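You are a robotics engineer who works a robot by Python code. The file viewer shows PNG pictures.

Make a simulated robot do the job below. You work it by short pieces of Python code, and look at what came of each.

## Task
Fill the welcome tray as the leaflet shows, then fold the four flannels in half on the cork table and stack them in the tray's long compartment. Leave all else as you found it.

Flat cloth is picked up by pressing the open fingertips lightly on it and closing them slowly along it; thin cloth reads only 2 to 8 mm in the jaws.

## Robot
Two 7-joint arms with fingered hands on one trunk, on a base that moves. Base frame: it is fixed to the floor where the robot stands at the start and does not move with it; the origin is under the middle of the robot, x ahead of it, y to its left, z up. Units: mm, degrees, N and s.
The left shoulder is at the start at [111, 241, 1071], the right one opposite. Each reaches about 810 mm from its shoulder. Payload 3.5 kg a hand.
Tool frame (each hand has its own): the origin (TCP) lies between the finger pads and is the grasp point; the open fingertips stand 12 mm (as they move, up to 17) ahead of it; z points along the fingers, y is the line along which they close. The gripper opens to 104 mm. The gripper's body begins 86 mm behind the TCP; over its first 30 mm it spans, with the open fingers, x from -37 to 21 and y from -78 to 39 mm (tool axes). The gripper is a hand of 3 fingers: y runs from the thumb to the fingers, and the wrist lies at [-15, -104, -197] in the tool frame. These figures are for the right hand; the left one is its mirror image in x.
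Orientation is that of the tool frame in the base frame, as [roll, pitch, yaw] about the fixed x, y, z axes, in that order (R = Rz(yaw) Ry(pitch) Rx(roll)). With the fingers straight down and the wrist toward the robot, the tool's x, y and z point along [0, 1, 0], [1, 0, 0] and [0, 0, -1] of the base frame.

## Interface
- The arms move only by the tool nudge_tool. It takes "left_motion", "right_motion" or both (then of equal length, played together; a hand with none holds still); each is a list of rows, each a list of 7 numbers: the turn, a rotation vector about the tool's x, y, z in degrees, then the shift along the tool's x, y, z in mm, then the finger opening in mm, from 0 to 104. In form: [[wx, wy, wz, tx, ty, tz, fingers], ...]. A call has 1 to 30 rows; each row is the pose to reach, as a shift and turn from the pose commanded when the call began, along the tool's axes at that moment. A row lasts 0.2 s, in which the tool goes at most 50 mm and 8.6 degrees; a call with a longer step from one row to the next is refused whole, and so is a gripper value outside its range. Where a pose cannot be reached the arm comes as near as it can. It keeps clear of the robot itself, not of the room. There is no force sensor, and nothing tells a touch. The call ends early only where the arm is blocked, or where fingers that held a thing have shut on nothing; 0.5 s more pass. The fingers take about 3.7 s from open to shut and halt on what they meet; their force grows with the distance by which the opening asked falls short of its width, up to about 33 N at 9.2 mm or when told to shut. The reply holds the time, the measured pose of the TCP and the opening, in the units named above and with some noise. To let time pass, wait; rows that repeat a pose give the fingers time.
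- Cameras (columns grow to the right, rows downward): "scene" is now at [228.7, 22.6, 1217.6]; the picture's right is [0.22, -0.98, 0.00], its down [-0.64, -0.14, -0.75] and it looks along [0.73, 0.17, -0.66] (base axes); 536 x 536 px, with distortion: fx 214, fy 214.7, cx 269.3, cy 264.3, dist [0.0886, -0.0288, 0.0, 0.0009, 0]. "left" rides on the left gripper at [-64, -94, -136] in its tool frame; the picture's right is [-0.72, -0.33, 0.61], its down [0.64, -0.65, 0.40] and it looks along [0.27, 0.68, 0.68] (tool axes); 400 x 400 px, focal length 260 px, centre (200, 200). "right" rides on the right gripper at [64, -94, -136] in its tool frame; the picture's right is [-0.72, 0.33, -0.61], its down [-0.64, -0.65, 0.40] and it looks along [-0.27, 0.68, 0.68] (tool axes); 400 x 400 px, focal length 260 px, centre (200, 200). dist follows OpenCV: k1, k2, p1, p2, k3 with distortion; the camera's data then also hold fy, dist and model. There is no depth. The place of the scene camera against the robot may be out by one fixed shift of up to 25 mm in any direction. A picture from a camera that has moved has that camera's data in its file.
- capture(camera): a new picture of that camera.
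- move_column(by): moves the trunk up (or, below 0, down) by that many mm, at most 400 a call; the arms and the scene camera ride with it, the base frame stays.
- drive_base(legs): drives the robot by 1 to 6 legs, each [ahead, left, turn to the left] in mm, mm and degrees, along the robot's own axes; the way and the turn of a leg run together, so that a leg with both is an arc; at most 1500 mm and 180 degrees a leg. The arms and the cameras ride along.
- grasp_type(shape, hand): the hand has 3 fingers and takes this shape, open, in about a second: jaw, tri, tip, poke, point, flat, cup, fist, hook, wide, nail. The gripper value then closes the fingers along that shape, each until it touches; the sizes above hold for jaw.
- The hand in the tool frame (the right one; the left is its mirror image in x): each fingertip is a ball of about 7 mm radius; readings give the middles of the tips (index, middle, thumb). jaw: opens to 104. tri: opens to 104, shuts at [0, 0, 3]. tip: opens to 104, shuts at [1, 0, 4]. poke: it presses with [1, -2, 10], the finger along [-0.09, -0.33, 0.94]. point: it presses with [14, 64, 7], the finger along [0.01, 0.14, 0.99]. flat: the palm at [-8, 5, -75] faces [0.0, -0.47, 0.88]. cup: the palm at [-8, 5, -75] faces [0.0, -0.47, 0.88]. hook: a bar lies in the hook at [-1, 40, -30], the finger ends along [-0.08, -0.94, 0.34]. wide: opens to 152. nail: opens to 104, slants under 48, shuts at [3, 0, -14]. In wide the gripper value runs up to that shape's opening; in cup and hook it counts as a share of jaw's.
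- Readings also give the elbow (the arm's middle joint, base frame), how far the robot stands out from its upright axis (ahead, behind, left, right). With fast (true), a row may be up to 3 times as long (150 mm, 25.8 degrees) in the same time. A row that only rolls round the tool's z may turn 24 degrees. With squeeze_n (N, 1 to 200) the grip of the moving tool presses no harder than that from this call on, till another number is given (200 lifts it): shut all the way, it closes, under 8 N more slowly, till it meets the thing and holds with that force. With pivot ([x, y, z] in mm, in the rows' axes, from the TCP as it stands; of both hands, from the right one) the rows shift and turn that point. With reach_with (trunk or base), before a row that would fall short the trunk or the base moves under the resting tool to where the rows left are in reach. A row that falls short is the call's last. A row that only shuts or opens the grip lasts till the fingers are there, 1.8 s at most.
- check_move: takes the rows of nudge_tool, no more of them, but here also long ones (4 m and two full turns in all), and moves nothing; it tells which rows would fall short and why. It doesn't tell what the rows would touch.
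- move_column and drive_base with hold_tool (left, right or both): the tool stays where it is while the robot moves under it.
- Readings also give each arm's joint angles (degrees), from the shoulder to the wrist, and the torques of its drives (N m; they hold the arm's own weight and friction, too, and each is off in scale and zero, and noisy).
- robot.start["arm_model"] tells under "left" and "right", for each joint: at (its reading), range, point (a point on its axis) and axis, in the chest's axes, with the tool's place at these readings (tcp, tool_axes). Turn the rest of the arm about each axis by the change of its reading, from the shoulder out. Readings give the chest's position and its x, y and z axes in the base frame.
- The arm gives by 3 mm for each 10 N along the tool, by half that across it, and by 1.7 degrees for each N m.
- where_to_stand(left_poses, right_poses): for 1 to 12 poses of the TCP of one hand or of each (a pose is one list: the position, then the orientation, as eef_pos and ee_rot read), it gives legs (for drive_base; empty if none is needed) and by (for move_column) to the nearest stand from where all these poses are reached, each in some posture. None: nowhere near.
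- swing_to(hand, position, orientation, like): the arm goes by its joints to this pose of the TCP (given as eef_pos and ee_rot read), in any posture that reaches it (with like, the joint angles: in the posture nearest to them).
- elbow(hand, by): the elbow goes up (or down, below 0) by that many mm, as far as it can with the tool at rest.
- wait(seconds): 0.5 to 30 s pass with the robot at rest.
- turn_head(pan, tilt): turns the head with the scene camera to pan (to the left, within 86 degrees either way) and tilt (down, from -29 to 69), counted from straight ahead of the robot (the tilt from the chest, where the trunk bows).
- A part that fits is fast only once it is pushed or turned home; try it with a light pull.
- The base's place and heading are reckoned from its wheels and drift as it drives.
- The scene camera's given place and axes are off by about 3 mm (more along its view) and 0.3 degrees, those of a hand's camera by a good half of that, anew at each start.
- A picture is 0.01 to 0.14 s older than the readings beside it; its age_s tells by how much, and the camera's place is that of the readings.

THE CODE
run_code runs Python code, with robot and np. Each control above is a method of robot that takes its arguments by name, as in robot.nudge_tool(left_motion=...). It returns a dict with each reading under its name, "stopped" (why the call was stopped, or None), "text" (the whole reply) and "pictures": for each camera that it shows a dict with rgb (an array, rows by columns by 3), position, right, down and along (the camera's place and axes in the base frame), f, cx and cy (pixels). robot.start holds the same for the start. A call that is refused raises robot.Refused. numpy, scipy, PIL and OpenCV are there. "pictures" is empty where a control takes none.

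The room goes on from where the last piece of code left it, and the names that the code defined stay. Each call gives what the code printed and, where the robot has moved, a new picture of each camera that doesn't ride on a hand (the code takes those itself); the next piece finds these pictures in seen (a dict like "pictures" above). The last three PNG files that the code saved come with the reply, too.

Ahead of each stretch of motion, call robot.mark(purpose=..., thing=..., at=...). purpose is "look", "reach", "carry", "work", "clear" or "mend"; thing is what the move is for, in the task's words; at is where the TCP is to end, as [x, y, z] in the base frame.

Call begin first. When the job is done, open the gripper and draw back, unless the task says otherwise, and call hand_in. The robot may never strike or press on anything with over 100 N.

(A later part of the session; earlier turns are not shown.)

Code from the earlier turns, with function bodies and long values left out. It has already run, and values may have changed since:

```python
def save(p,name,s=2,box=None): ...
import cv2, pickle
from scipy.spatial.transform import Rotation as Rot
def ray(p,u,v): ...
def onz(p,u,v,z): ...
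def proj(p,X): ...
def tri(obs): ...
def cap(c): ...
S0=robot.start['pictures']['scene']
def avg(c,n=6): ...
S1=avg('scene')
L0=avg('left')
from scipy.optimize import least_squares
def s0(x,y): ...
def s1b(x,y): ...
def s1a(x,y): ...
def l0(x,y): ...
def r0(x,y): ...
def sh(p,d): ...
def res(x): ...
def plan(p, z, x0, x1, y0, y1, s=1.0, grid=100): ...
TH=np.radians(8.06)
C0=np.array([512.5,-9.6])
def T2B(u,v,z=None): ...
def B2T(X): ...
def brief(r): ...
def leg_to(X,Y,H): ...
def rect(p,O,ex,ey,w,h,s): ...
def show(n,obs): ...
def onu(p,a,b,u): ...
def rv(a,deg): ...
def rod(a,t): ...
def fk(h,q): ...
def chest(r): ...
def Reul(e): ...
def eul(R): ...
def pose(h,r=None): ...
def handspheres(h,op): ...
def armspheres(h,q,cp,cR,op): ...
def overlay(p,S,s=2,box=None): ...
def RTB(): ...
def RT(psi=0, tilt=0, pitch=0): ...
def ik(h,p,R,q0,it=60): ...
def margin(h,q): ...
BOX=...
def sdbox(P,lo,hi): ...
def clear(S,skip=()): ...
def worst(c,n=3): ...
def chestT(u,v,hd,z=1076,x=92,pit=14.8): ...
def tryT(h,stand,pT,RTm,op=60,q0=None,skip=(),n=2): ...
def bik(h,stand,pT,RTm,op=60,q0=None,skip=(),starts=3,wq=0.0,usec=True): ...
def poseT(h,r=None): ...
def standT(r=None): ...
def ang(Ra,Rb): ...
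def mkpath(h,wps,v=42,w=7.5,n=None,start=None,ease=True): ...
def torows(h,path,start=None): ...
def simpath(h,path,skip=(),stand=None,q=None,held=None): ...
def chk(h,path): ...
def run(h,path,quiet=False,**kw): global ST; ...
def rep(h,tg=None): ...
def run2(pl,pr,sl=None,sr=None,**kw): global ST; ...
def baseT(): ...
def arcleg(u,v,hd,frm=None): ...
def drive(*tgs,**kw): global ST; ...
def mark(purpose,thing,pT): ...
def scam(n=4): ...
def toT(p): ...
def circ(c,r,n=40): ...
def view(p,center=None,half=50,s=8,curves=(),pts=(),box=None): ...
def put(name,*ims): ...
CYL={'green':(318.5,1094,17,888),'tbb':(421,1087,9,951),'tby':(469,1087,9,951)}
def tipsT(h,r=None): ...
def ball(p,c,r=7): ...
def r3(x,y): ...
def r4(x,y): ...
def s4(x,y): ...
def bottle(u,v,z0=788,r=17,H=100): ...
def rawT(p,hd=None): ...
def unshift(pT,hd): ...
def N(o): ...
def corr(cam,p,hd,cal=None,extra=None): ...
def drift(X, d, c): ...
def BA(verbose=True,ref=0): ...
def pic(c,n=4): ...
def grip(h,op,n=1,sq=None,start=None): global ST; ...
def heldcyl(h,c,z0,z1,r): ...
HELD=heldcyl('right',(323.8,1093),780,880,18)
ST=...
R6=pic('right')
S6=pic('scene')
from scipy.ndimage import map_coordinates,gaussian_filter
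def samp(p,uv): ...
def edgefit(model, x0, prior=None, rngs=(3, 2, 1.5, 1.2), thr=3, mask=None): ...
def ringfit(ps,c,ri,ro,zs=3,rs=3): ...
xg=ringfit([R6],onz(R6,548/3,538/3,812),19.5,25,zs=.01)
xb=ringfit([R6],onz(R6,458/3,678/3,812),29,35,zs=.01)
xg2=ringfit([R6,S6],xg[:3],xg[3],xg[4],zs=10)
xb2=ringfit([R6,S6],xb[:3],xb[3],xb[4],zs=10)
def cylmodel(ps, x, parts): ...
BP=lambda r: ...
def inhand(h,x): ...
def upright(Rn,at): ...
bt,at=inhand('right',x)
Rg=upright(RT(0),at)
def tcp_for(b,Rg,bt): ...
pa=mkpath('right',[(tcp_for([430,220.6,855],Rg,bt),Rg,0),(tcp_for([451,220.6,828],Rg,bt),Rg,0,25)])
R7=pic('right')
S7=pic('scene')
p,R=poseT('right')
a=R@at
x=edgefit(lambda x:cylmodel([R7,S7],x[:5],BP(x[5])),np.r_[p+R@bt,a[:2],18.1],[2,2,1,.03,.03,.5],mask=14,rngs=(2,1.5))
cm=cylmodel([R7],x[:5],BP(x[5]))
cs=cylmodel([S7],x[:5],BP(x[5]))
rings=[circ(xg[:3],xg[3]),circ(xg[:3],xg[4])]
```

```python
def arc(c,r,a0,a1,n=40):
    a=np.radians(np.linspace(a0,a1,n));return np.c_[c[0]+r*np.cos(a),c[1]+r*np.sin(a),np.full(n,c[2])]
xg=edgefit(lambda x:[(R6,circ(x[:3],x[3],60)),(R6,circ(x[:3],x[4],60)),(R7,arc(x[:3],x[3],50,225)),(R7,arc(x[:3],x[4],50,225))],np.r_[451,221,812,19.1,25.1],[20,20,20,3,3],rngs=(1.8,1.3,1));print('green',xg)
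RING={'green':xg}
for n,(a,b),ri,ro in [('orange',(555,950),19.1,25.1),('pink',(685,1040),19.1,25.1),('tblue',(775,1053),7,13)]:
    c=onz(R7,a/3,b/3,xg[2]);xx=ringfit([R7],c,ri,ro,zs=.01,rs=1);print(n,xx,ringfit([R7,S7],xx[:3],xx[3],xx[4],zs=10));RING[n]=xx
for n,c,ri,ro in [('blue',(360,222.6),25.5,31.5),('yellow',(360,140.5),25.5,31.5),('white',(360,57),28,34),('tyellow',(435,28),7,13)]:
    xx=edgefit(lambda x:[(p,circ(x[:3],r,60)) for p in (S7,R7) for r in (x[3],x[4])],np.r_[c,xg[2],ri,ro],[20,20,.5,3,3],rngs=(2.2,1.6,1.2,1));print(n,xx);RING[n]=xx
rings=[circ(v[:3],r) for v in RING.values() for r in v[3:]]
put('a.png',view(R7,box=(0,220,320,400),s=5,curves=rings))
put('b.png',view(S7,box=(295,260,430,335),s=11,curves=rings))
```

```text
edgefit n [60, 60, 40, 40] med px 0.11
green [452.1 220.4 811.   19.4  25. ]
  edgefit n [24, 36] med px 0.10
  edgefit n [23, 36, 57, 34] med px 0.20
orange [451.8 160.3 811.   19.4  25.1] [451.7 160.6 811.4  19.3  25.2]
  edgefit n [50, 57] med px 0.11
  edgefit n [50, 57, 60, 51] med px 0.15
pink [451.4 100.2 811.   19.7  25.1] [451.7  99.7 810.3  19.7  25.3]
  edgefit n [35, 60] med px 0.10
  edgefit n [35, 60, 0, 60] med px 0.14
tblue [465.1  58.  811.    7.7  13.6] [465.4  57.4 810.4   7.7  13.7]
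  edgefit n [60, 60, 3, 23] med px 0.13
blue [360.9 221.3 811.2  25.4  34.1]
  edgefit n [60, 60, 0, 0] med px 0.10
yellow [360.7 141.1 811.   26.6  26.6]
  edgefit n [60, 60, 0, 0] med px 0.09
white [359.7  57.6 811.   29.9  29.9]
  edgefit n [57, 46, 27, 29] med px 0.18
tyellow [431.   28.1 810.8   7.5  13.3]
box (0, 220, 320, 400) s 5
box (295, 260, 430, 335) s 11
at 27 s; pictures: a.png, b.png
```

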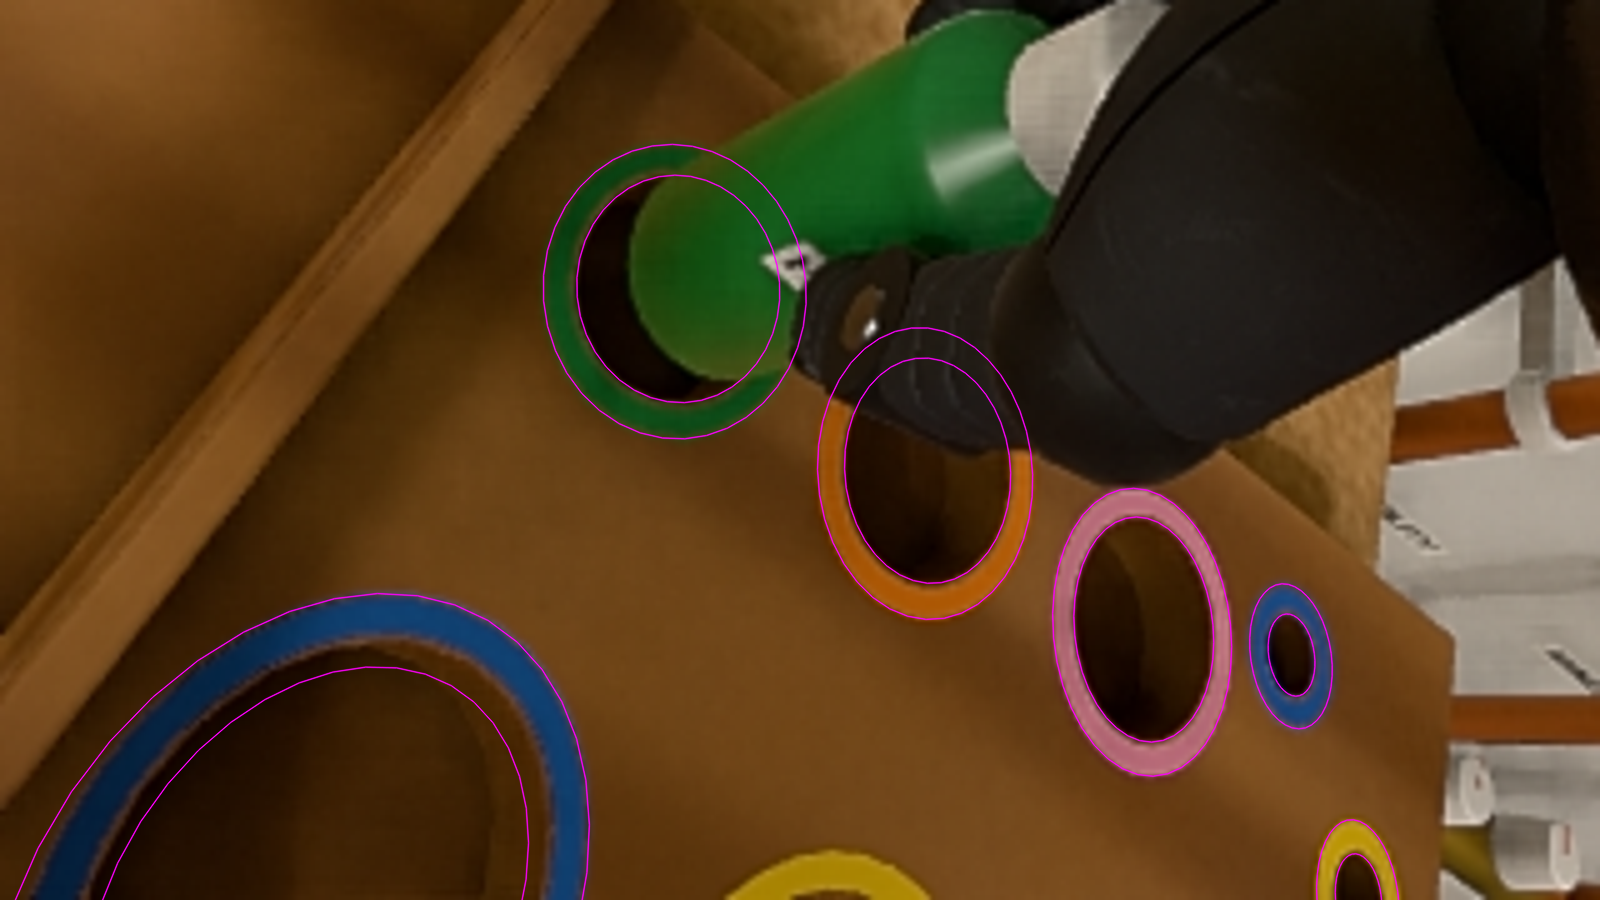

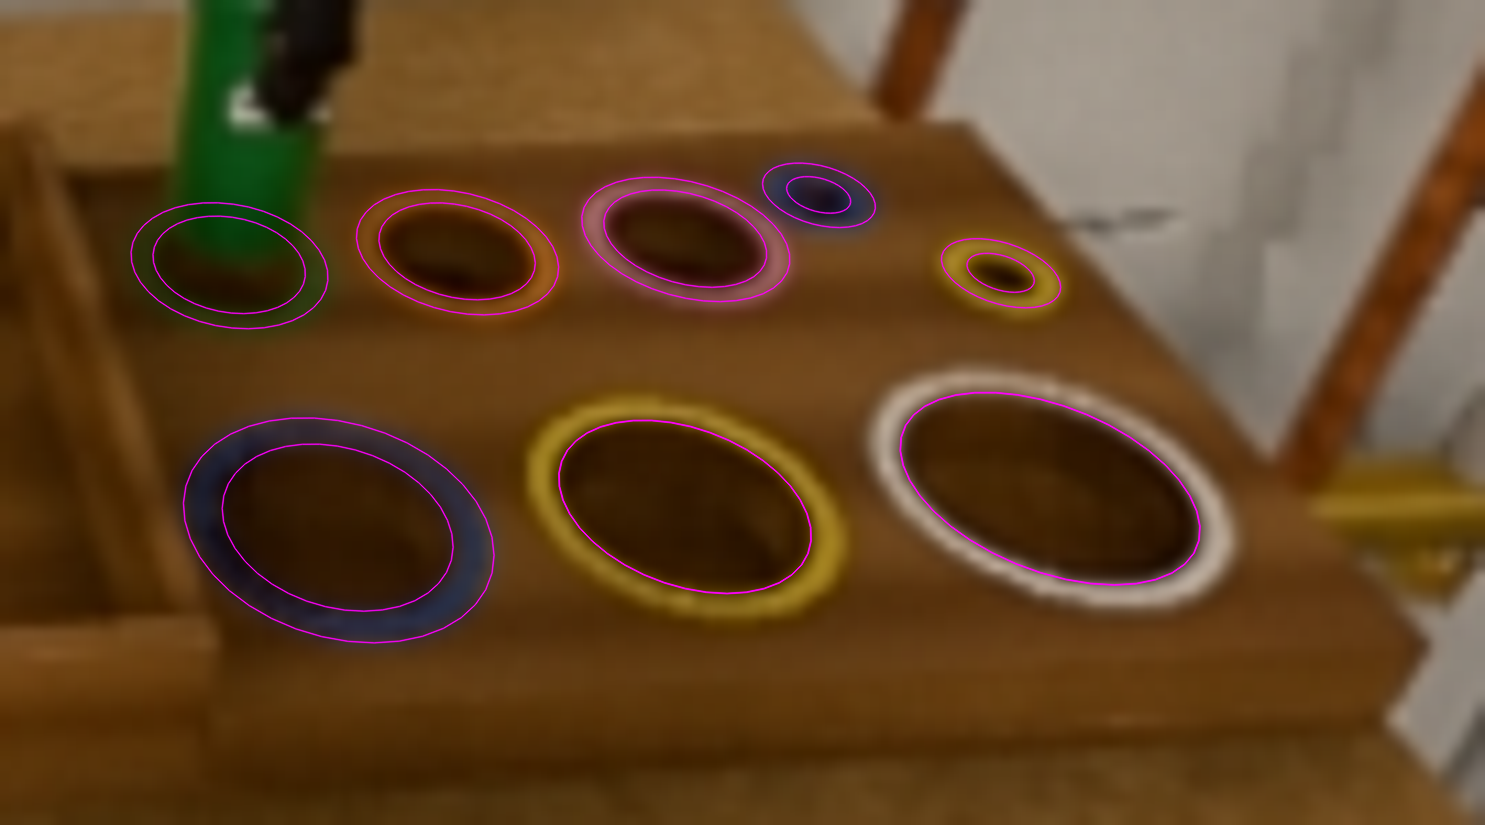

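```python
ims=[]
for p,n in ((R6,'green'),(R7,'pink')):
    c=RING[n];ims.append(view(p,c[:3],25,14,[circ([c[0],c[1],z],19) for z in (782,790)]))
put('a.png',*ims)
bt=np.array([-1.0,-0.5,63.3]);at=(at+inhand('right',x)[1])/2;Rg=upright(RT(0),at)
c=RING['green']
pa=mkpath('right',[(tcp_for([c[0],c[1],818],Rg,bt),Rg,0,8),(tcp_for([c[0],c[1],803],Rg,bt),Rg,0,6)])
run('right',pa)
R8=pic('right');p,R=poseT('right');a=R@at
cm=cylmodel([R8],np.r_[p+R@bt,a[:2]],BP(18))
put('b.png',view(R8,box=(90,205,240,335),s=7,curves=[c_ for _,c_ in cm]+[circ(c[:3],c[4])]))
```

```text
box (158, 154, 208, 204) s 14
box (204, 320, 254, 370) s 14
t 28.1 right stopped None T [450.6 223.3 865.9] open 26.6 q [94.5, 29.9, -75.2, 79.5, 49.9, -73.1, 49.3] chest [-155.2  399.6 1076. ] ('err', array([-0.6,  0. , -0.3]), np.float64(0.11))
box (90, 205, 240, 335) s 7
at 28 s; pictures: scene, a.png, b.png
```

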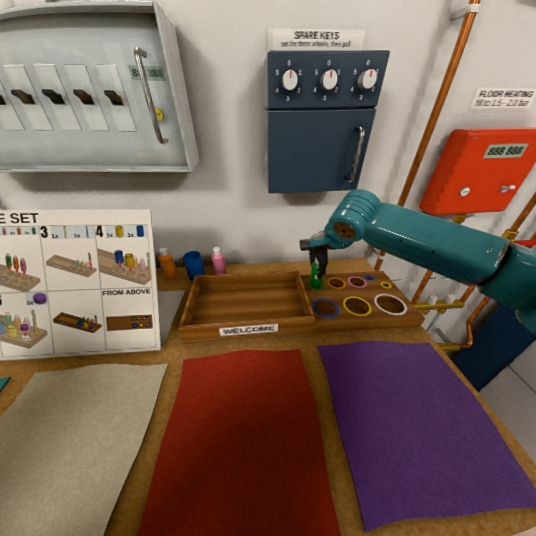

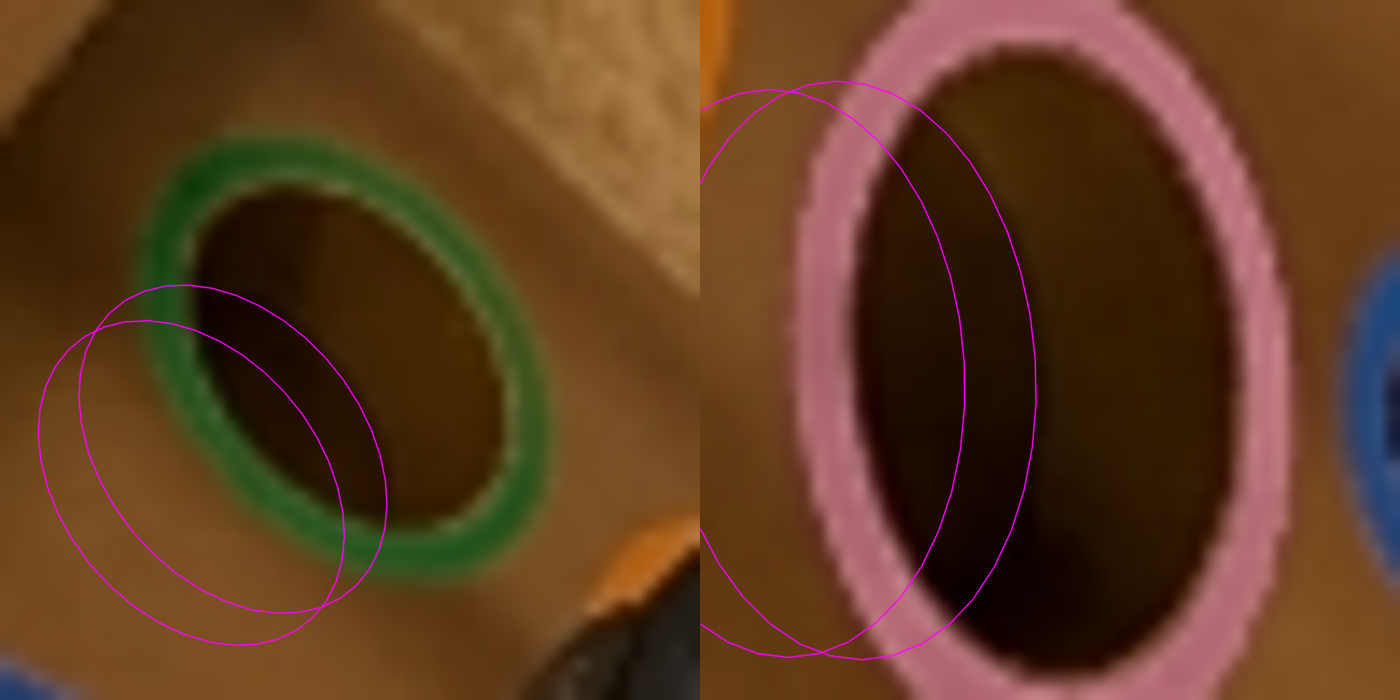

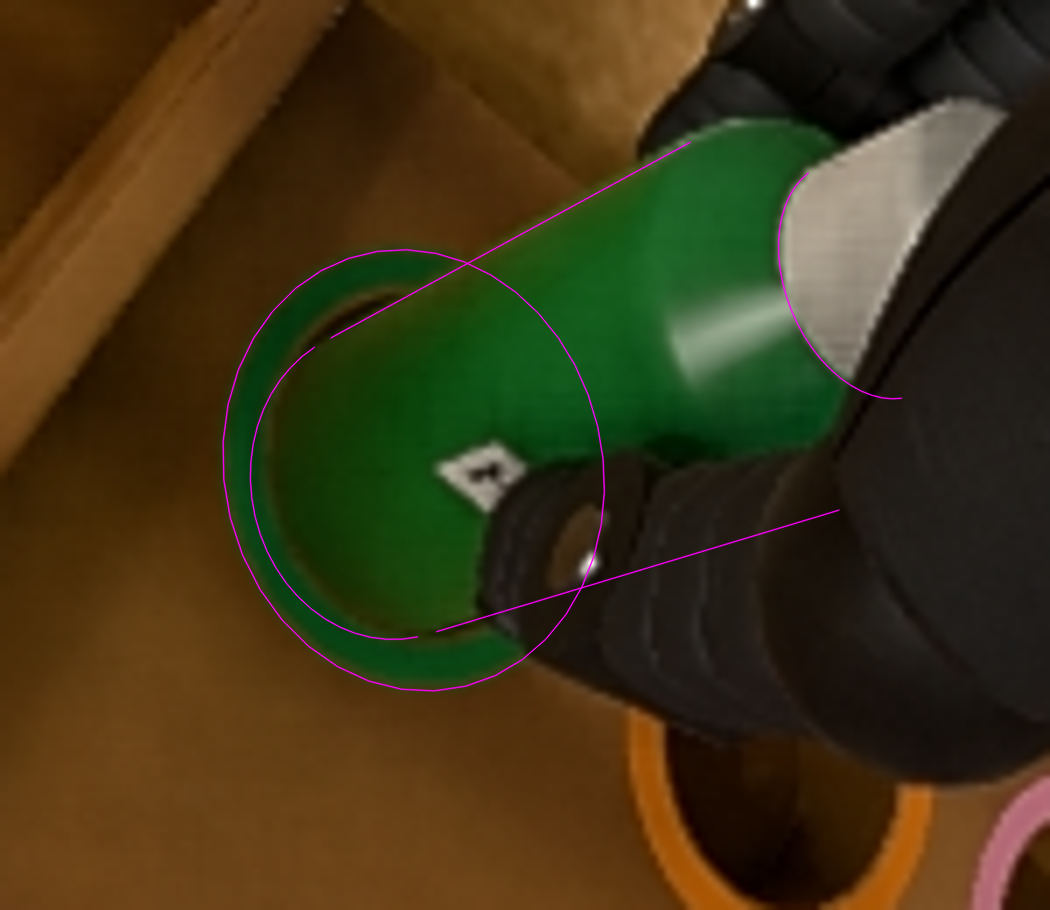

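```python
pa=mkpath('right',[(tcp_for([c[0],c[1],789],Rg,bt),Rg,0,6)])
run('right',pa)
mark('clear','green bottle',[450,223,925])
grip('right',58)
p,R=poseT('right')
pa=mkpath('right',[(p+[0,0,62],R,60,30)])
run('right',pa)
R9=pic('right');S9=pic('scene',8)
put('a.png',view(S9,box=(145,225,245,295),s=14))
save(R9,'b.png',2)
```

```text
t 29.2 right stopped None T [451.  223.1 854.8] open 26.6 q [93.3, 29.9, -75.4, 79.2, 48.8, -71.9, 49.6] chest [-155.7  399.6 1076.1] ('err', array([-0.1, -0.3,  2.6]), np.float64(0.09))
t 30.8 right stopped None T [451.  223.1 852.7] open 58.0 q [93.1, 29.9, -75.5, 79.1, 48.8, -71.9, 49.6] chest [-155.3  399.6 1076. ] 
 tips [[6.2, 35.5, 4.3], [-11.0, 36.0, 4.0], [-0.4, -38.6, 3.0]]
t 32.0 right stopped None T [451.2 223.3 914.7] open 59.8 q [99.8, 29.6, -73.9, 78.9, 54.0, -77.1, 46.7] chest [-154.8  399.7 1074.9] ('err', array([0.1, 0.3, 0. ]), np.float64(0.4))
box (145, 225, 245, 295) s 14
at 32 s; pictures: scene, a.png, b.png
```

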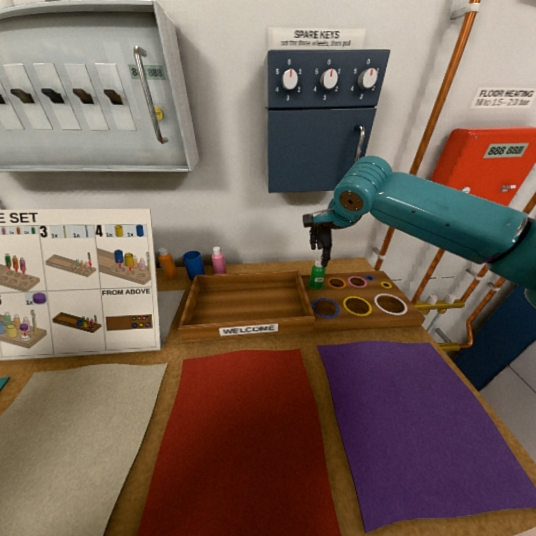

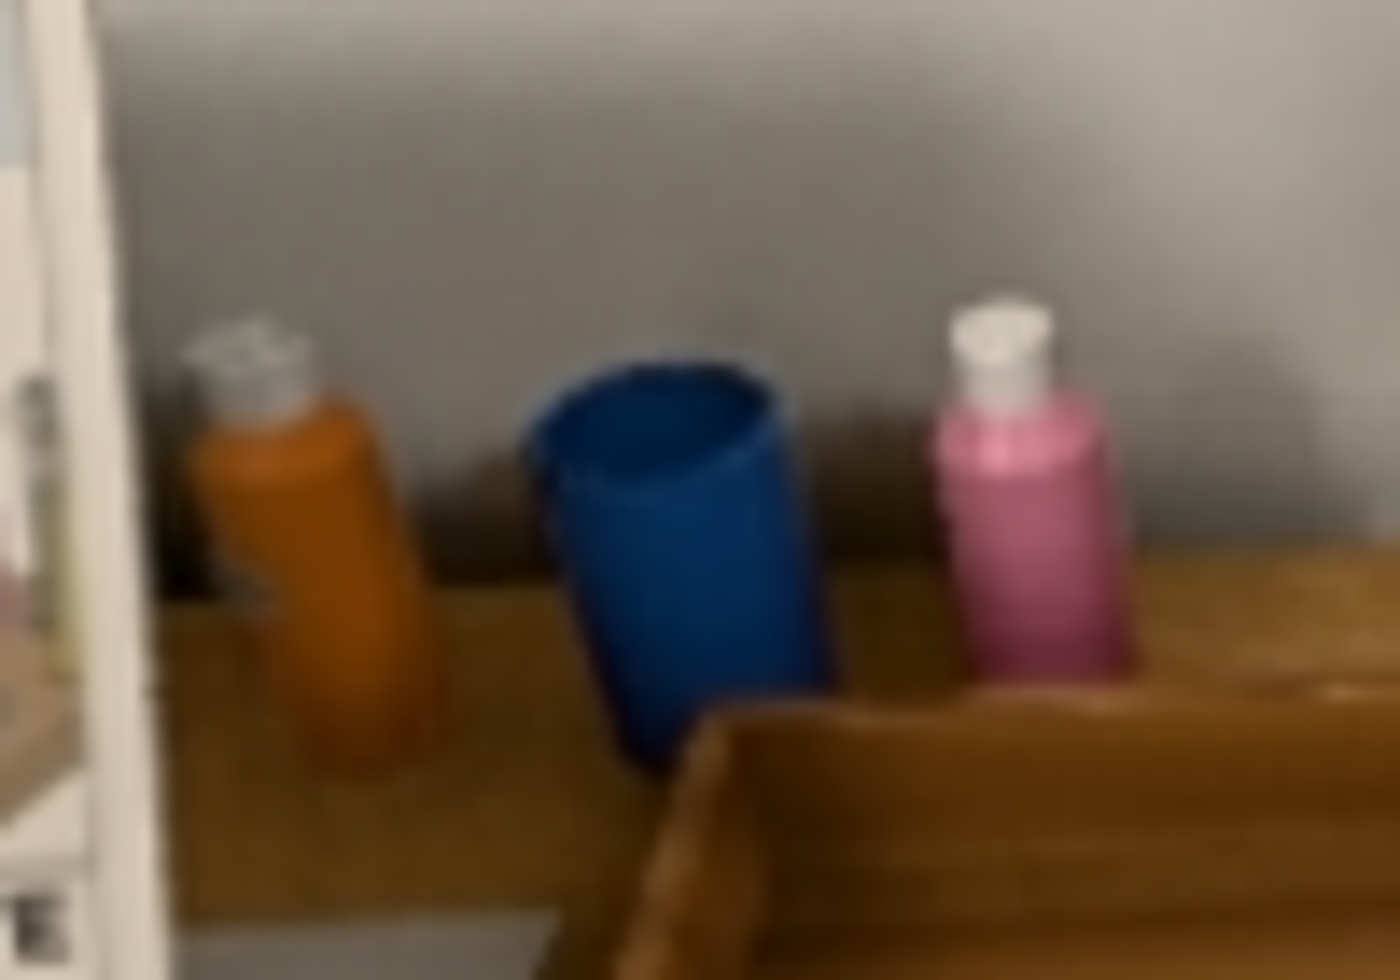

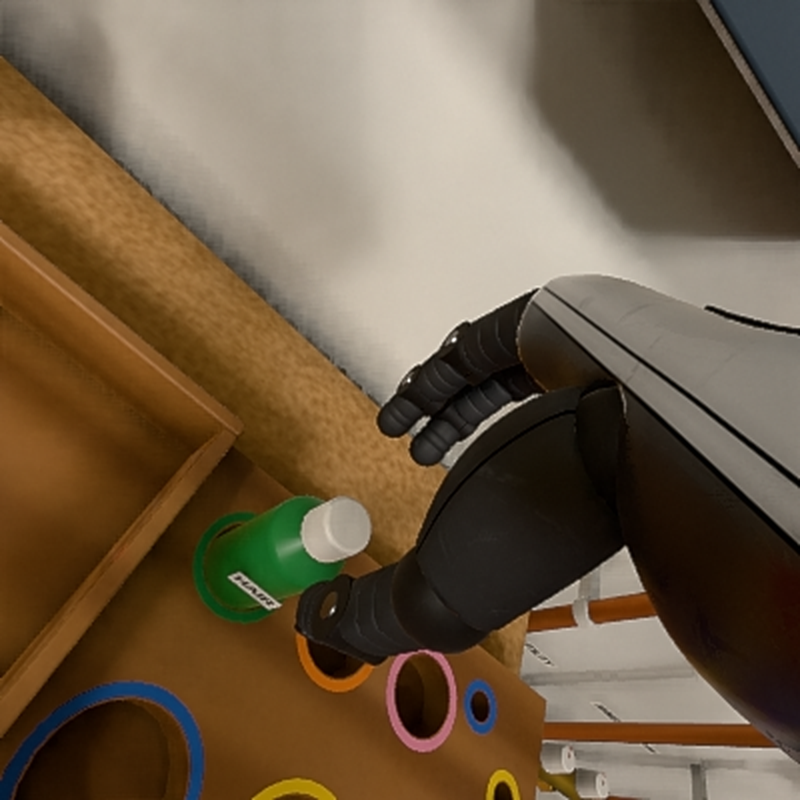

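```python
def s9(x,y): return (S9,145+x/14,225+y/14)
pk=onz(*s9(1002,327),880);og=onz(*s9(252,348),880);print(pk,og)
BP2=[('side',18,25,72),('full',10.7,100,0)]
xp=edgefit(lambda x:cylmodel([S9],np.r_[x,780,0,0],BP2),pk[:2],[10,10],rngs=(1.5,1));print('pink',xp)
xo=edgefit(lambda x:cylmodel([S9],np.r_[x,780,0,0],BP2+[('near',18,0,0)]),og[:2],[10,10],rngs=(1.5,1));print('orange',xo)
S1k=corr('scene',toT(S1),-8);L0k=corr('left',toT(L0),-8);S0k=corr('scene',toT(S0),-8)
def shf(p,d): q=dict(p);q['position']=p['position']+d;return q
D3=np.array([-4.5,-1.5,0])
print('tumbler top',tri([s9(660,422),(shf(S1k,D3),150+984/7,165+448/7),(shf(L0k,D3),347/3,265/3)]))
print('pink top',tri([s9(1002,327),(shf(S1k,D3),150+1089/7,165+439/7),(shf(L0k,D3),377/3,182/3)]))
print('orange top',tri([s9(252,348),(shf(S1k,D3),150+888/7,165+395/7)]))
print('soap',onz(shf(S0k,D3),524/4,110+346/4,800),onz(shf(S0k,D3),530/4,110+366/4,780))
for n,a,b in [('wall back right',(543,402),(598,543)),('wall front right',(333,664),(629,633))]:
    print(n,tri([(R6,a[0]/3,a[1]/3),(S6,b[0]/2,b[1]/2)]))
print('back right R6/R7',tri([(R6,543/3,402/3),(R7,402/3,611/3)]))
for n,a in dict(FL=(358,652),BLk=(391,551),FLbottom=(367,681)).items(): print(n,onz(S6,a[0]/2,a[1]/2,837),onz(S6,a[0]/2,a[1]/2,780))
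print('leaflet TR',tri([(S6,301/2,418/2),(shf(S1k,D3),150+868/7,165+182/7),(shf(L0k,D3),129/3,146/3)]),'BR',onz(S6,321/2,699/2,780))
print('key BL',tri([(S6,537/2,385/2),(shf(S1k,D3),692/2,386/2)]),'key BR',tri([(S6,714/2,378/2),(shf(S1k,D3),841/2,400/2)]))
print('key handle bot',tri([(S6,702/2,360/2),(shf(S1k,D3),818/2,382/2)]))
print('fuse fBR',tri([(S6,381/2,343/2),(shf(S1k,D3),609/2,349/2)]),'handle',tri([(S6,322/2,282/2),(shf(S1k,D3),581/2,313/2)]))
print('table back edge',onz(*s9(1300,545),780),onz(R7,200/3,217/3,780),onz(R7,500/3,495/3,780))
```

```text
[561.9 501.9 880. ] [567.8 654.5 880. ]
  edgefit n [25, 25, 50] med px 0.11
pink [560.1 501.9]
  edgefit n [15, 25, 43, 13] med px 0.24
orange [567.  655.3]
tumbler top (array([560.6, 576.3, 860.3]), [1.1, 0.9, 0.7])
pink top (array([557.8, 501.5, 882.4]), [0.4, 0.2, 0.3])
orange top (array([562.2, 652.9, 882.3]), [1.1, 1.1])
soap [562.6 726.2 800. ] [558.5 726.7 780. ]
wall back right (array([486.3, 263.7, 836. ]), [2.8, 2.8])
wall front right (array([321.4, 263.5, 828.7]), [0.9, 0.9])
back right R6/R7 (array([493.3, 263.2, 834.3]), [0.2, 0.2])
FL [318.3 560.8 837. ] [367.1 585.6 780. ]
BLk [491.7 558.6 837. ] [566.9 583.1 780. ]
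FLbottom [280.9 543.  837. ] [324.  565.2 780. ]
leaflet TR (array([ 451.8,  600.1, 1044.6]), [1.3, 0.9, 0.4]) BR [306.9 609.4 780. ]
key BL (array([ 527.8,  348.2, 1050.1]), [0.3, 0.3]) key BR (array([ 518.7,  130.9, 1052.4]), [0.8, 0.8])
key handle bot (array([ 489.7,  164.8, 1080.8]), [0.2, 0.2])
fuse fBR (array([ 562.7,  530.1, 1093.2]), [1.3, 1.3]) handle (array([ 483.4,  552.7, 1160.7]), [0.0, 0.0])
table back edge [618.3 449.  780. ] [617.7 411.1 780. ] [617.6 251.5 780. ]
at 32 s; pictures: none, as the robot has not moved
```

```python
BOX.update({'wall':([628,-800,0],[800,1170,2200]),'fuse':([522,522,1096],[640,1006,1342]),'fusehandle':([476,540,1145],[530,566,1290]),'key':([518,127,1045],[640,352,1300]),'keyhandle':([478,155,1070],[525,178,1195]),
 'trayblock':([317,0,780],[495,265,811]),'traylong':([317,262,780],[495,563,836]),'plate':([310,603,780],[497,1030,784])})
LA=np.array([309,0,780.]);LD=np.array([147,0,265.]);LL=np.linalg.norm(LD);LD/=LL;LN=np.array([LD[2],0,-LD[0]])
CYL.update({'green':(452,220.4,18,892),'pink':(559.5,502,18,881),'blue':(560.6,576.3,27.5,861),'orange':(563,653,18,881),'soap':(561,727,24,803)})
for st in [(-245,400,0),(-245,500,20),(-245,450,30),(-245,400,40)]:
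  for ch in [dict(),dict(z=1020,x=210,pit=36)]:
    s=chestT(*st,**ch)
    print(st,ch,'pink',bik('right',s,[559,502,843],RT(35),56,skip=('pink',),starts=1))
    print('      place',bik('right',s,[451,100,855],RT(0),56,starts=1))
    print('      orange',bik('right',s,[563,653,850],RT(-20,45),56,skip=('orange','pink'),starts=1))
```

```text
(-245, 400, 0) {} pink (array([ 96., -20., -44.,  12.,  44., -44.,  -8.]), 72.9, 3, [('traylong', -5, 20), ('blue', 42, 2)])
      place (array([ 76.,  38., -43.,  78.,  45., -77.,  25.]), 0.0, 38, [('trayblock', 32, 10), ('table', 63, 10)])
      orange (array([ 93., -23., -90.,  22.,  40., -28., 109.]), 92.0, 0, [('blue', -4, 11), ('traylong', 34, 11)])
(-245, 400, 0) {'z': 1020, 'x': 210, 'pit': 36} pink (array([128., -11., -86.,  36.,  80., -58.,  14.]), 0.4, 12, [('wall', 12, 14), ('blue', 17, 2)])
      place (array([ 95.,  55., -42., 111.,  55., -89.,  40.]), 0.1, 26, [('trayblock', 32, 10), ('table', 63, 10)])
      orange (array([122., -23., -90.,  38.,  42., -46., 115.]), 13.8, 0, [('leaflet', -22, 38), ('blue', -4, 14)])
(-245, 500, 20) {} pink (array([ 85.,  24., -44.,  48.,  53., -66.,  -4.]), 0.0, 46, [('wall', 12, 14), ('blue', 17, 2)])
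      place (array([ 15.,  82.,   6.,  86.,  71., -59.,  17.]), 0.0, 56, [('trayblock', 32, 10), ('table', 63, 10)])
      orange (array([ 75.,  13., -43.,  58.,  18., -52.,  89.]), 0.0, 36, [('leaflet', -15, 38), ('blue', 2, 16)])
(-245, 500, 20) {'z': 1020, 'x': 210, 'pit': 36} pink (array([ 97.,  44., -40.,  93.,  56., -84.,  17.]), 0.0, 31, [('wall', 12, 14), ('blue', 17, 2)])
      place (array([-11.,  67.,  72., 104.,  72., -79.,  11.]), 0.0, 36, [('trayblock', 32, 10), ('table', 63, 10)])
      orange (array([ 94.,  31., -51., 101.,  23., -76., 107.]), 0.0, 39, [('leaflet', -15, 38), ('traylong', -14, 47)])
(-245, 450, 30) {} pink (array([ 79.,  37., -40.,  61.,  51., -69.,   5.]), 0.0, 46, [('wall', 12, 14), ('blue', 17, 2)])
      place (array([-14.,  65.,  49.,  96.,  59., -74.,  16.]), 0.0, 41, [('trayblock', 32, 10), ('table', 63, 10)])
      orange (array([ 68.,  19., -32.,  67.,  12., -58.,  90.]), 0.0, 42, [('leaflet', -15, 38), ('blue', 2, 16)])
(-245, 450, 30) {'z': 1020, 'x': 210, 'pit': 36} pink (array([ 88.,  54., -29.,  99.,  56., -85.,  20.]), 0.0, 30, [('wall', 12, 14), ('blue', 17, 2)])
      place (array([-20.,  55.,  86., 108.,  72., -82.,  10.]), 0.0, 33, [('trayblock', 32, 10), ('table', 63, 10)])
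      orange (array([ 89.,  41., -45., 106.,  23., -78., 110.]), 0.0, 37, [('leaflet', -15, 38), ('traylong', -14, 47)])
(-245, 400, 40) {} pink (array([ 71.,  47., -34.,  70.,  50., -72.,  11.]), 0.0, 43, [('wall', 12, 14), ('blue', 17, 2)])
      place (array([-22.,  54.,  66., 103.,  54., -81.,  15.]), 0.0, 34, [('trayblock', 32, 10), ('table', 63, 10)])
      orange (array([ 62.,  23., -21.,  73.,   7., -62.,  89.]), 0.0, 46, [('leaflet', -15, 38), ('blue', 2, 16)])
(-245, 400, 40) {'z': 1020, 'x': 210, 'pit': 36} pink (array([ 80.,  70., -27., 103.,  63., -78.,  26.]), 0.1, 37, [('wall', 12, 14), ('blue', 17, 2)])
      place (array([-26.,  45.,  95., 109.,  72., -83.,   8.]), 0.0, 32, [('trayblock', 32, 10), ('table', 63, 10)])
      orange (array([ 81.,  51., -36., 110.,  23., -80., 112.]), 0.0, 34, [('leaflet', -15, 38), ('traylong', -14, 47)])
at 32 s; pictures: none, as the robot has not moved
```

```python
mark('reach','pink bottle',[558,501,843])
drive((-243,430,28),hold_tool='right')
ST=robot.turn_head(pan=-22,tilt=35)
pa=mkpath('right',[([440,330,925],RT(12),58),([500,450,925],RT(32),56),([552,495,912],RT(38),56)])
simpath('right',pa);chk('right',pa)
```

```text
t 36.4 stopped None baseT [-241.5  435.2   28.3] L [-226.9 1049.6  948.7] R [454.4 231.1 914.3]
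 sim right rows 9 ikerr 0.0 margin 31 q [ 99.  40. -70.  60.  72. -66.   9.] [('pink', 20, (8, 0)), ('wall', 20, (8, 14)), ('green', 24, (0, 10)), ('key', 25, (8, 40))]
 check: every row is in reach | right fingertips at the last pose, as now bent (base frame): [[1011.0, 588.0, 908.0], [1024.0, 576.0, 908.0], [964.0, 530.0, 909.0]]
at 38 s; pictures: scene
```

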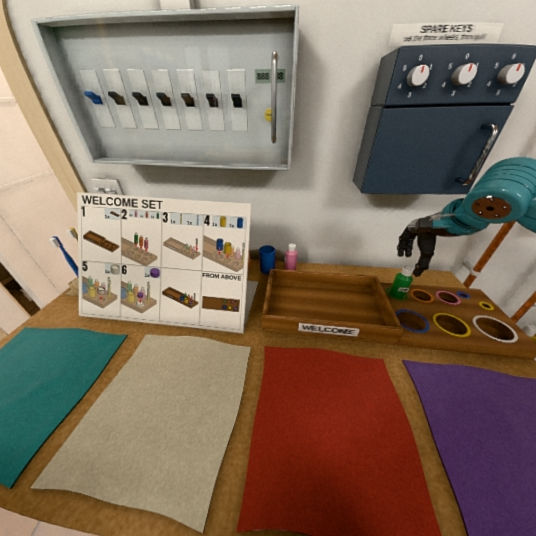

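```python
RING={'green':np.r_[452.1,220.4,811,19.4,25.1],'orange':np.r_[451.8,160.3,811,19.4,25.1],'pink':np.r_[451.5,100.2,811,19.4,25.1],'tblue':np.r_[465.2,57.8,811,7.7,13.6],'tyellow':np.r_[431,28,811,7.7,13.6],
'blue':np.r_[361.2,221,811,28,33.8],'yellow':np.r_[360.8,141,811,28,33.8],'white':np.r_[360,57.6,811,31,36.8]}
def xf(P,x,c=np.array([410,140.])):
    a=np.radians(x[2]);M=np.array([[np.cos(a),-np.sin(a)],[np.sin(a),np.cos(a)]]);P=np.array(P,float);P[...,:2]=(P[...,:2]-c)@M.T+c+x[:2];return P
def ringscore(ps,x,names):
    s=0
    for p in ps:
        for n in names:
            g=RING[n];rm=(g[3]+g[4])/2
            a,b,c_=[samp(p,proj(p,xf(circ(g[:3],r,30),x))) for r in (rm,g[4]+2.5,g[3]-2.5)]
            s+=np.minimum(np.minimum(np.linalg.norm(a-b,axis=1),np.linalg.norm(a-c_,axis=1)),25).mean()
    return s
def apply_reg(x,c=np.array([410,140.])):
    global C0,TH
    o=xf(np.zeros(2),x,c);C0=T2B(o[0],o[1]);TH+=np.radians(x[2])
def register(ps,names=None,span=12,apply=True,pth=.4):
    names=names or list(RING)
    best=max(((ringscore(ps,np.array([a,b,0.]),names),a,b) for a in np.arange(-span,span+1,2) for b in np.arange(-span,span+1,2)))
    x=edgefit(lambda x:[(p,xf(circ(RING[n][:3],r,50),x)) for p in ps for n in names for r in RING[n][3:]],np.array([best[1],best[2],0.]),[5,5,pth],rngs=(1.6,1.2,1),mask=10)
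    with np.printoptions(precision=2): print('reg',best,x)
    if apply: apply_reg(x)
    return x
def ringcurves(x=np.zeros(3)): return [xf(circ(v[:3],r),x) for v in RING.values() for r in v[3:]]
Ra=pic('right');Sa=pic('scene')
xs=register([Sa],apply=False);xr=register([Ra],['orange','pink','tblue','tyellow','blue','yellow'],apply=False)
put('a.png',view(Ra,box=(0,220,320,400),s=4,curves=ringcurves(xr)))
put('b.png',view(Sa,box=(380,260,530,350),s=9,curves=ringcurves(xr)))
```

```text
edgefit n [6, 41, 50, 27, 50, 38, 6, 50, 46, 40, 34, 41, 48, 50, 47, 49] med px 0.28
reg (np.float32(99.5603), np.int64(-2), np.int64(10)) [-2.67 10.03  0.71]
  edgefit n [13, 20, 42, 40, 20, 50, 17, 24, 19, 17, 1, 7] med px 0.14
reg (np.float32(97.380196), np.int64(4), np.int64(8)) [3.32 8.11 0.52]
box (0, 220, 320, 400) s 4
box (380, 260, 530, 350) s 9
at 38 s; pictures: a.png, b.png
```

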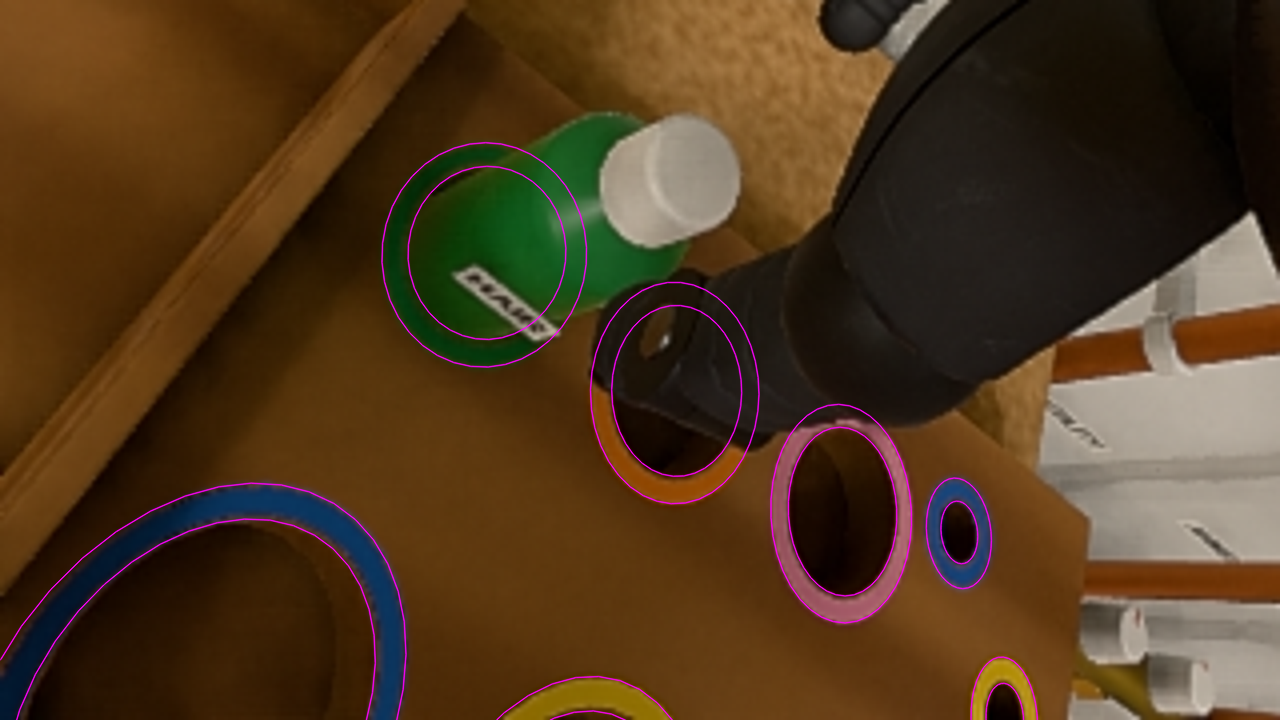

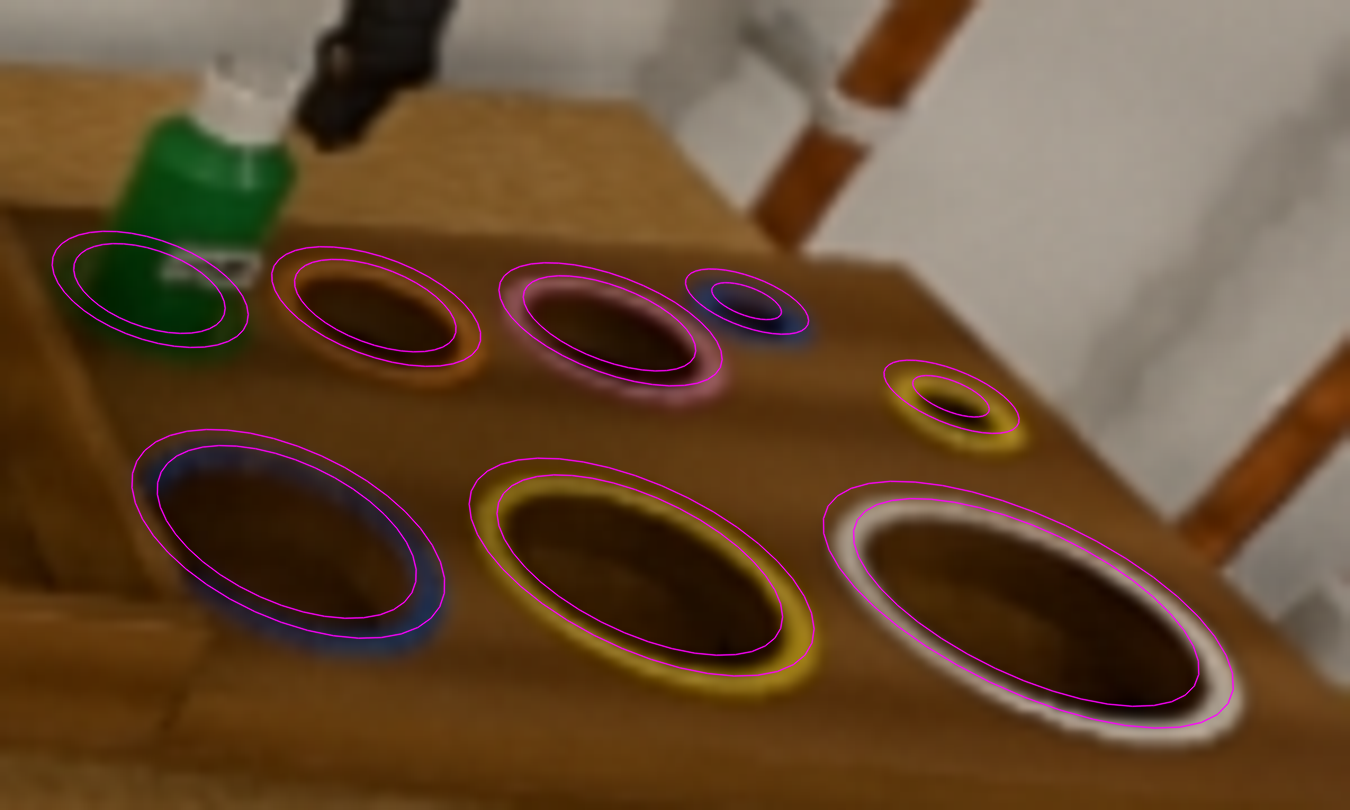

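```python
apply_reg(xr)
def pic(c,n=4):
    p=toT(avg(c,n));q=corr(c,p,0);q['raw']=p;q['cam']=c;return q
Sa=pic('scene');register([Sa],apply=False);print(baseT(),poseT('right')[0])
pa=mkpath('right',[([440,330,925],RT(12),58),([500,450,925],RT(32),56),([550,495,910],RT(38),56)])
simpath('right',pa)
run('right',pa)
Rb_=pic('right');Sb=pic('scene')
def cylcurves(u,v,r,z1,z0=780): return [circ([u,v,z0],r),circ([u,v,z1],r)]
cv_=bottle(559.5,502,780,18)+cylcurves(560.6,576.3,27,860)+bottle(563,653,780,18)
put('a.png',view(Rb_,box=(0,0,400,400),s=3,curves=cv_))
```

```text
edgefit n [6, 41, 50, 26, 50, 37, 6, 50, 46, 40, 35, 43, 47, 49, 47, 49] med px 0.29
reg (np.float32(100.98099), np.int64(0), np.int64(0)) [-0.68  0.43  0.18]
[-242.2  433.    27.8] [451.5 222.8 914.7]
 sim right rows 9 ikerr 0.0 margin 32 q [ 99.  39. -70.  60.  72. -65.  10.] [('pink', 18, (8, 0)), ('green', 20, (0, 10)), ('wall', 22, (8, 14)), ('key', 26, (8, 40))]
t 40.0 right stopped None T [549.8 495.  910.2] open 56.1 q [97.3, 38.5, -65.8, 60.1, 69.4, -67.1, 9.2] chest [-161.3  473.  1074.8] ('err', array([-0.2,  0. ,  0.2]), np.float64(0.35))
box (0, 0, 400, 400) s 3
at 40 s; pictures: scene, a.png
```

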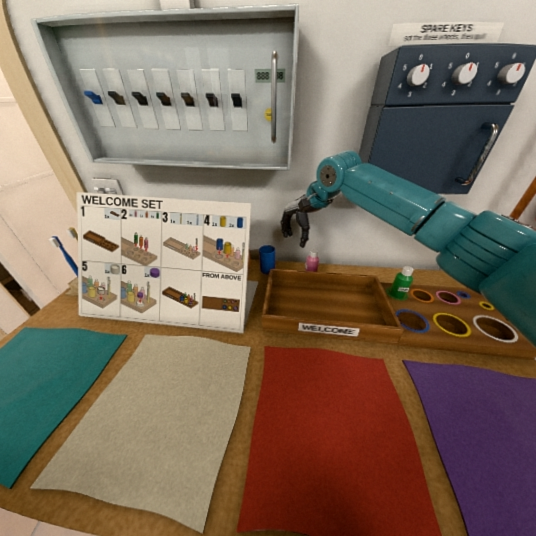

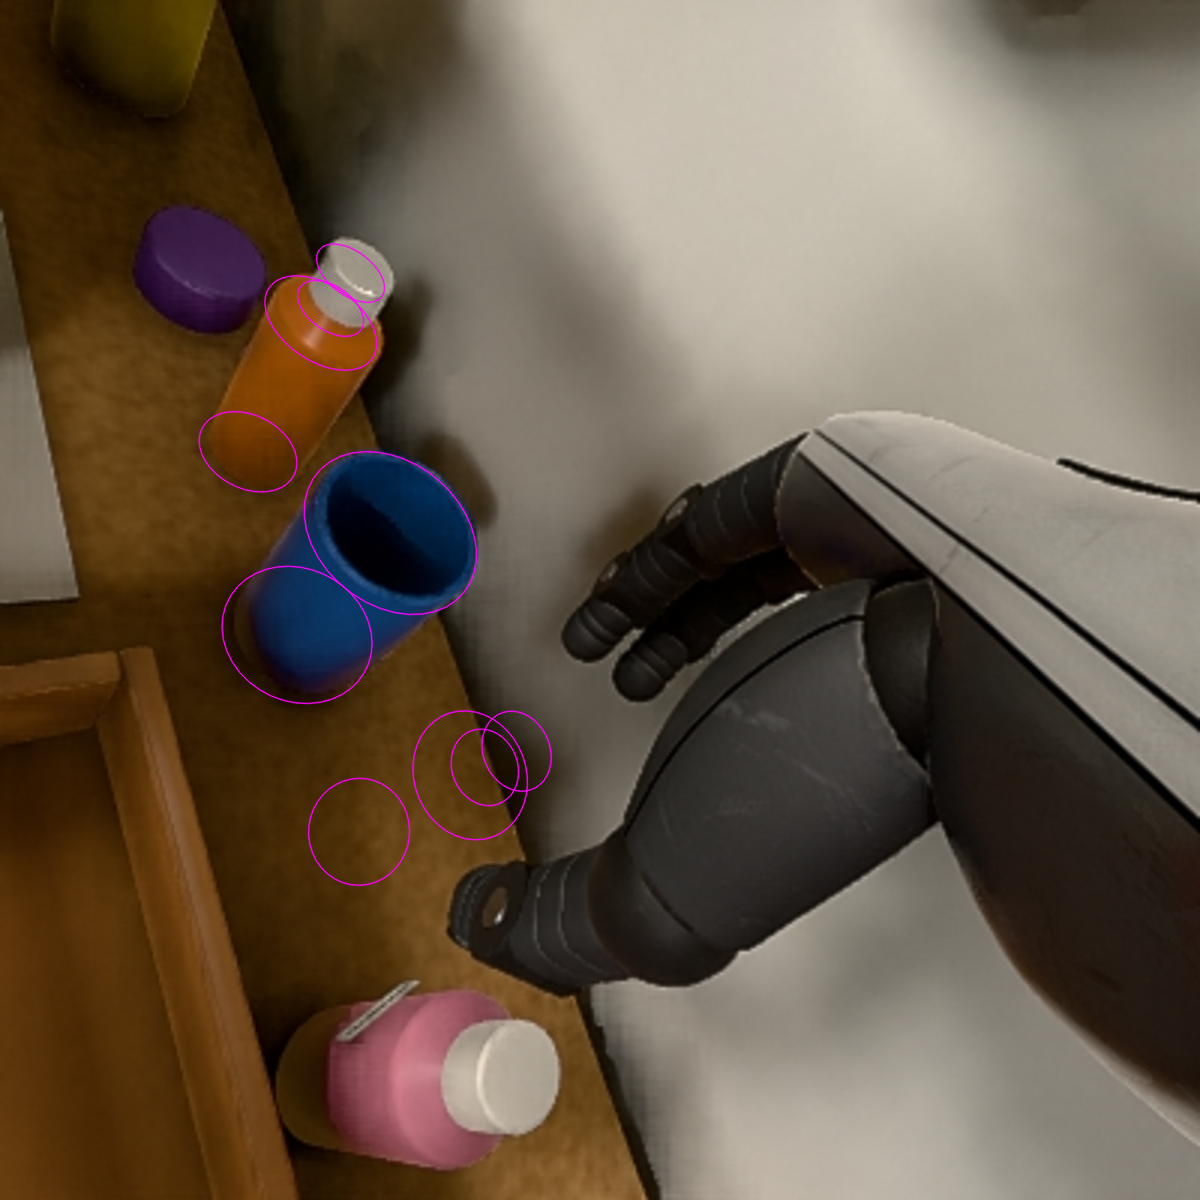

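```python
Rb2=pic('right');Sb2=pic('scene')
print('change',np.abs(Rb2['rgb'].astype(int)-Rb_['rgb']).mean())
print(tri([(Rb2,520/3,1077/3),(Sb2,313,254.5)]),onz(Rb2,520/3,1077/3,880))
put('a.png',view(Sa,box=(250,225,340,285),s=8),view(Sb2,box=(250,225,340,285),s=8))
pk=onz(Rb2,520/3,1077/3,880)
BPF=[('side',18,3,72),('near',18,.5,0),('full',10.7,100,0),('near',10.7,84,0)]
xp=edgefit(lambda x:cylmodel([Rb2],x,BPF),np.r_[pk[:2],780,0,0],[10,10,1,.02,.02],rngs=(3,2,1.5,1));print('pink',xp,xp[3:]*57.3)
og=onz(Rb2,362/3,267/3,880)
xo=edgefit(lambda x:cylmodel([Rb2],np.r_[x,780,0,0],BPF),og[:2],[10,10],rngs=(2,1.5,1));print('orange',xo)
xb=edgefit(lambda x:[(Rb2,circ(x[:3],x[3])),(Rb2,circ(x[:3],x[4]))],np.r_[560.6,576.3,860,27,22],[10,10,.1,3,3],rngs=(2,1.5,1));print('blue',xb)
print('soap',onz(Rb2,207/3,255/3,800),'yellow',onz(Rb2,130/3,60/3,780))
print('label',onz(Rb2,337/3,1040/3,825),onz(Rb2,417/3,983/3,825))
put('b.png',view(Rb2,box=(0,0,220,400),s=3.5,curves=[c for _,c in cylmodel([Rb2],xp,BPF)+cylmodel([Rb2],np.r_[xo,780,0,0],BPF)]+[circ(xb[:3],xb[3]),circ(xb[:3],xb[4])]))
```

```text
change 3.621725
(array([537.5, 435.1, 865.9]), [3.1, 3.1]) [530.5 436.2 880. ]
box (250, 225, 340, 285) s 8
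box (250, 225, 340, 285) s 8
  edgefit n [23, 25, 23, 49, 23] med px 0.30
pink [529.7 436.6 778.7   0.   -0. ] [ 1.  -0.3]
  edgefit n [25, 25, 11, 46, 22] med px 0.35
orange [567.7 656.2]
  edgefit n [36, 28] med px 0.14
blue [563.  577.5 860.   26.   22.7]
soap [561.3 728.9 800. ] yellow [565.5 853.8 780. ]
label [516.4 452.4 825. ] [540.9 455.2 825. ]
box (0, 0, 220, 400) s 3.5
at 40 s; pictures: a.png, b.png
```

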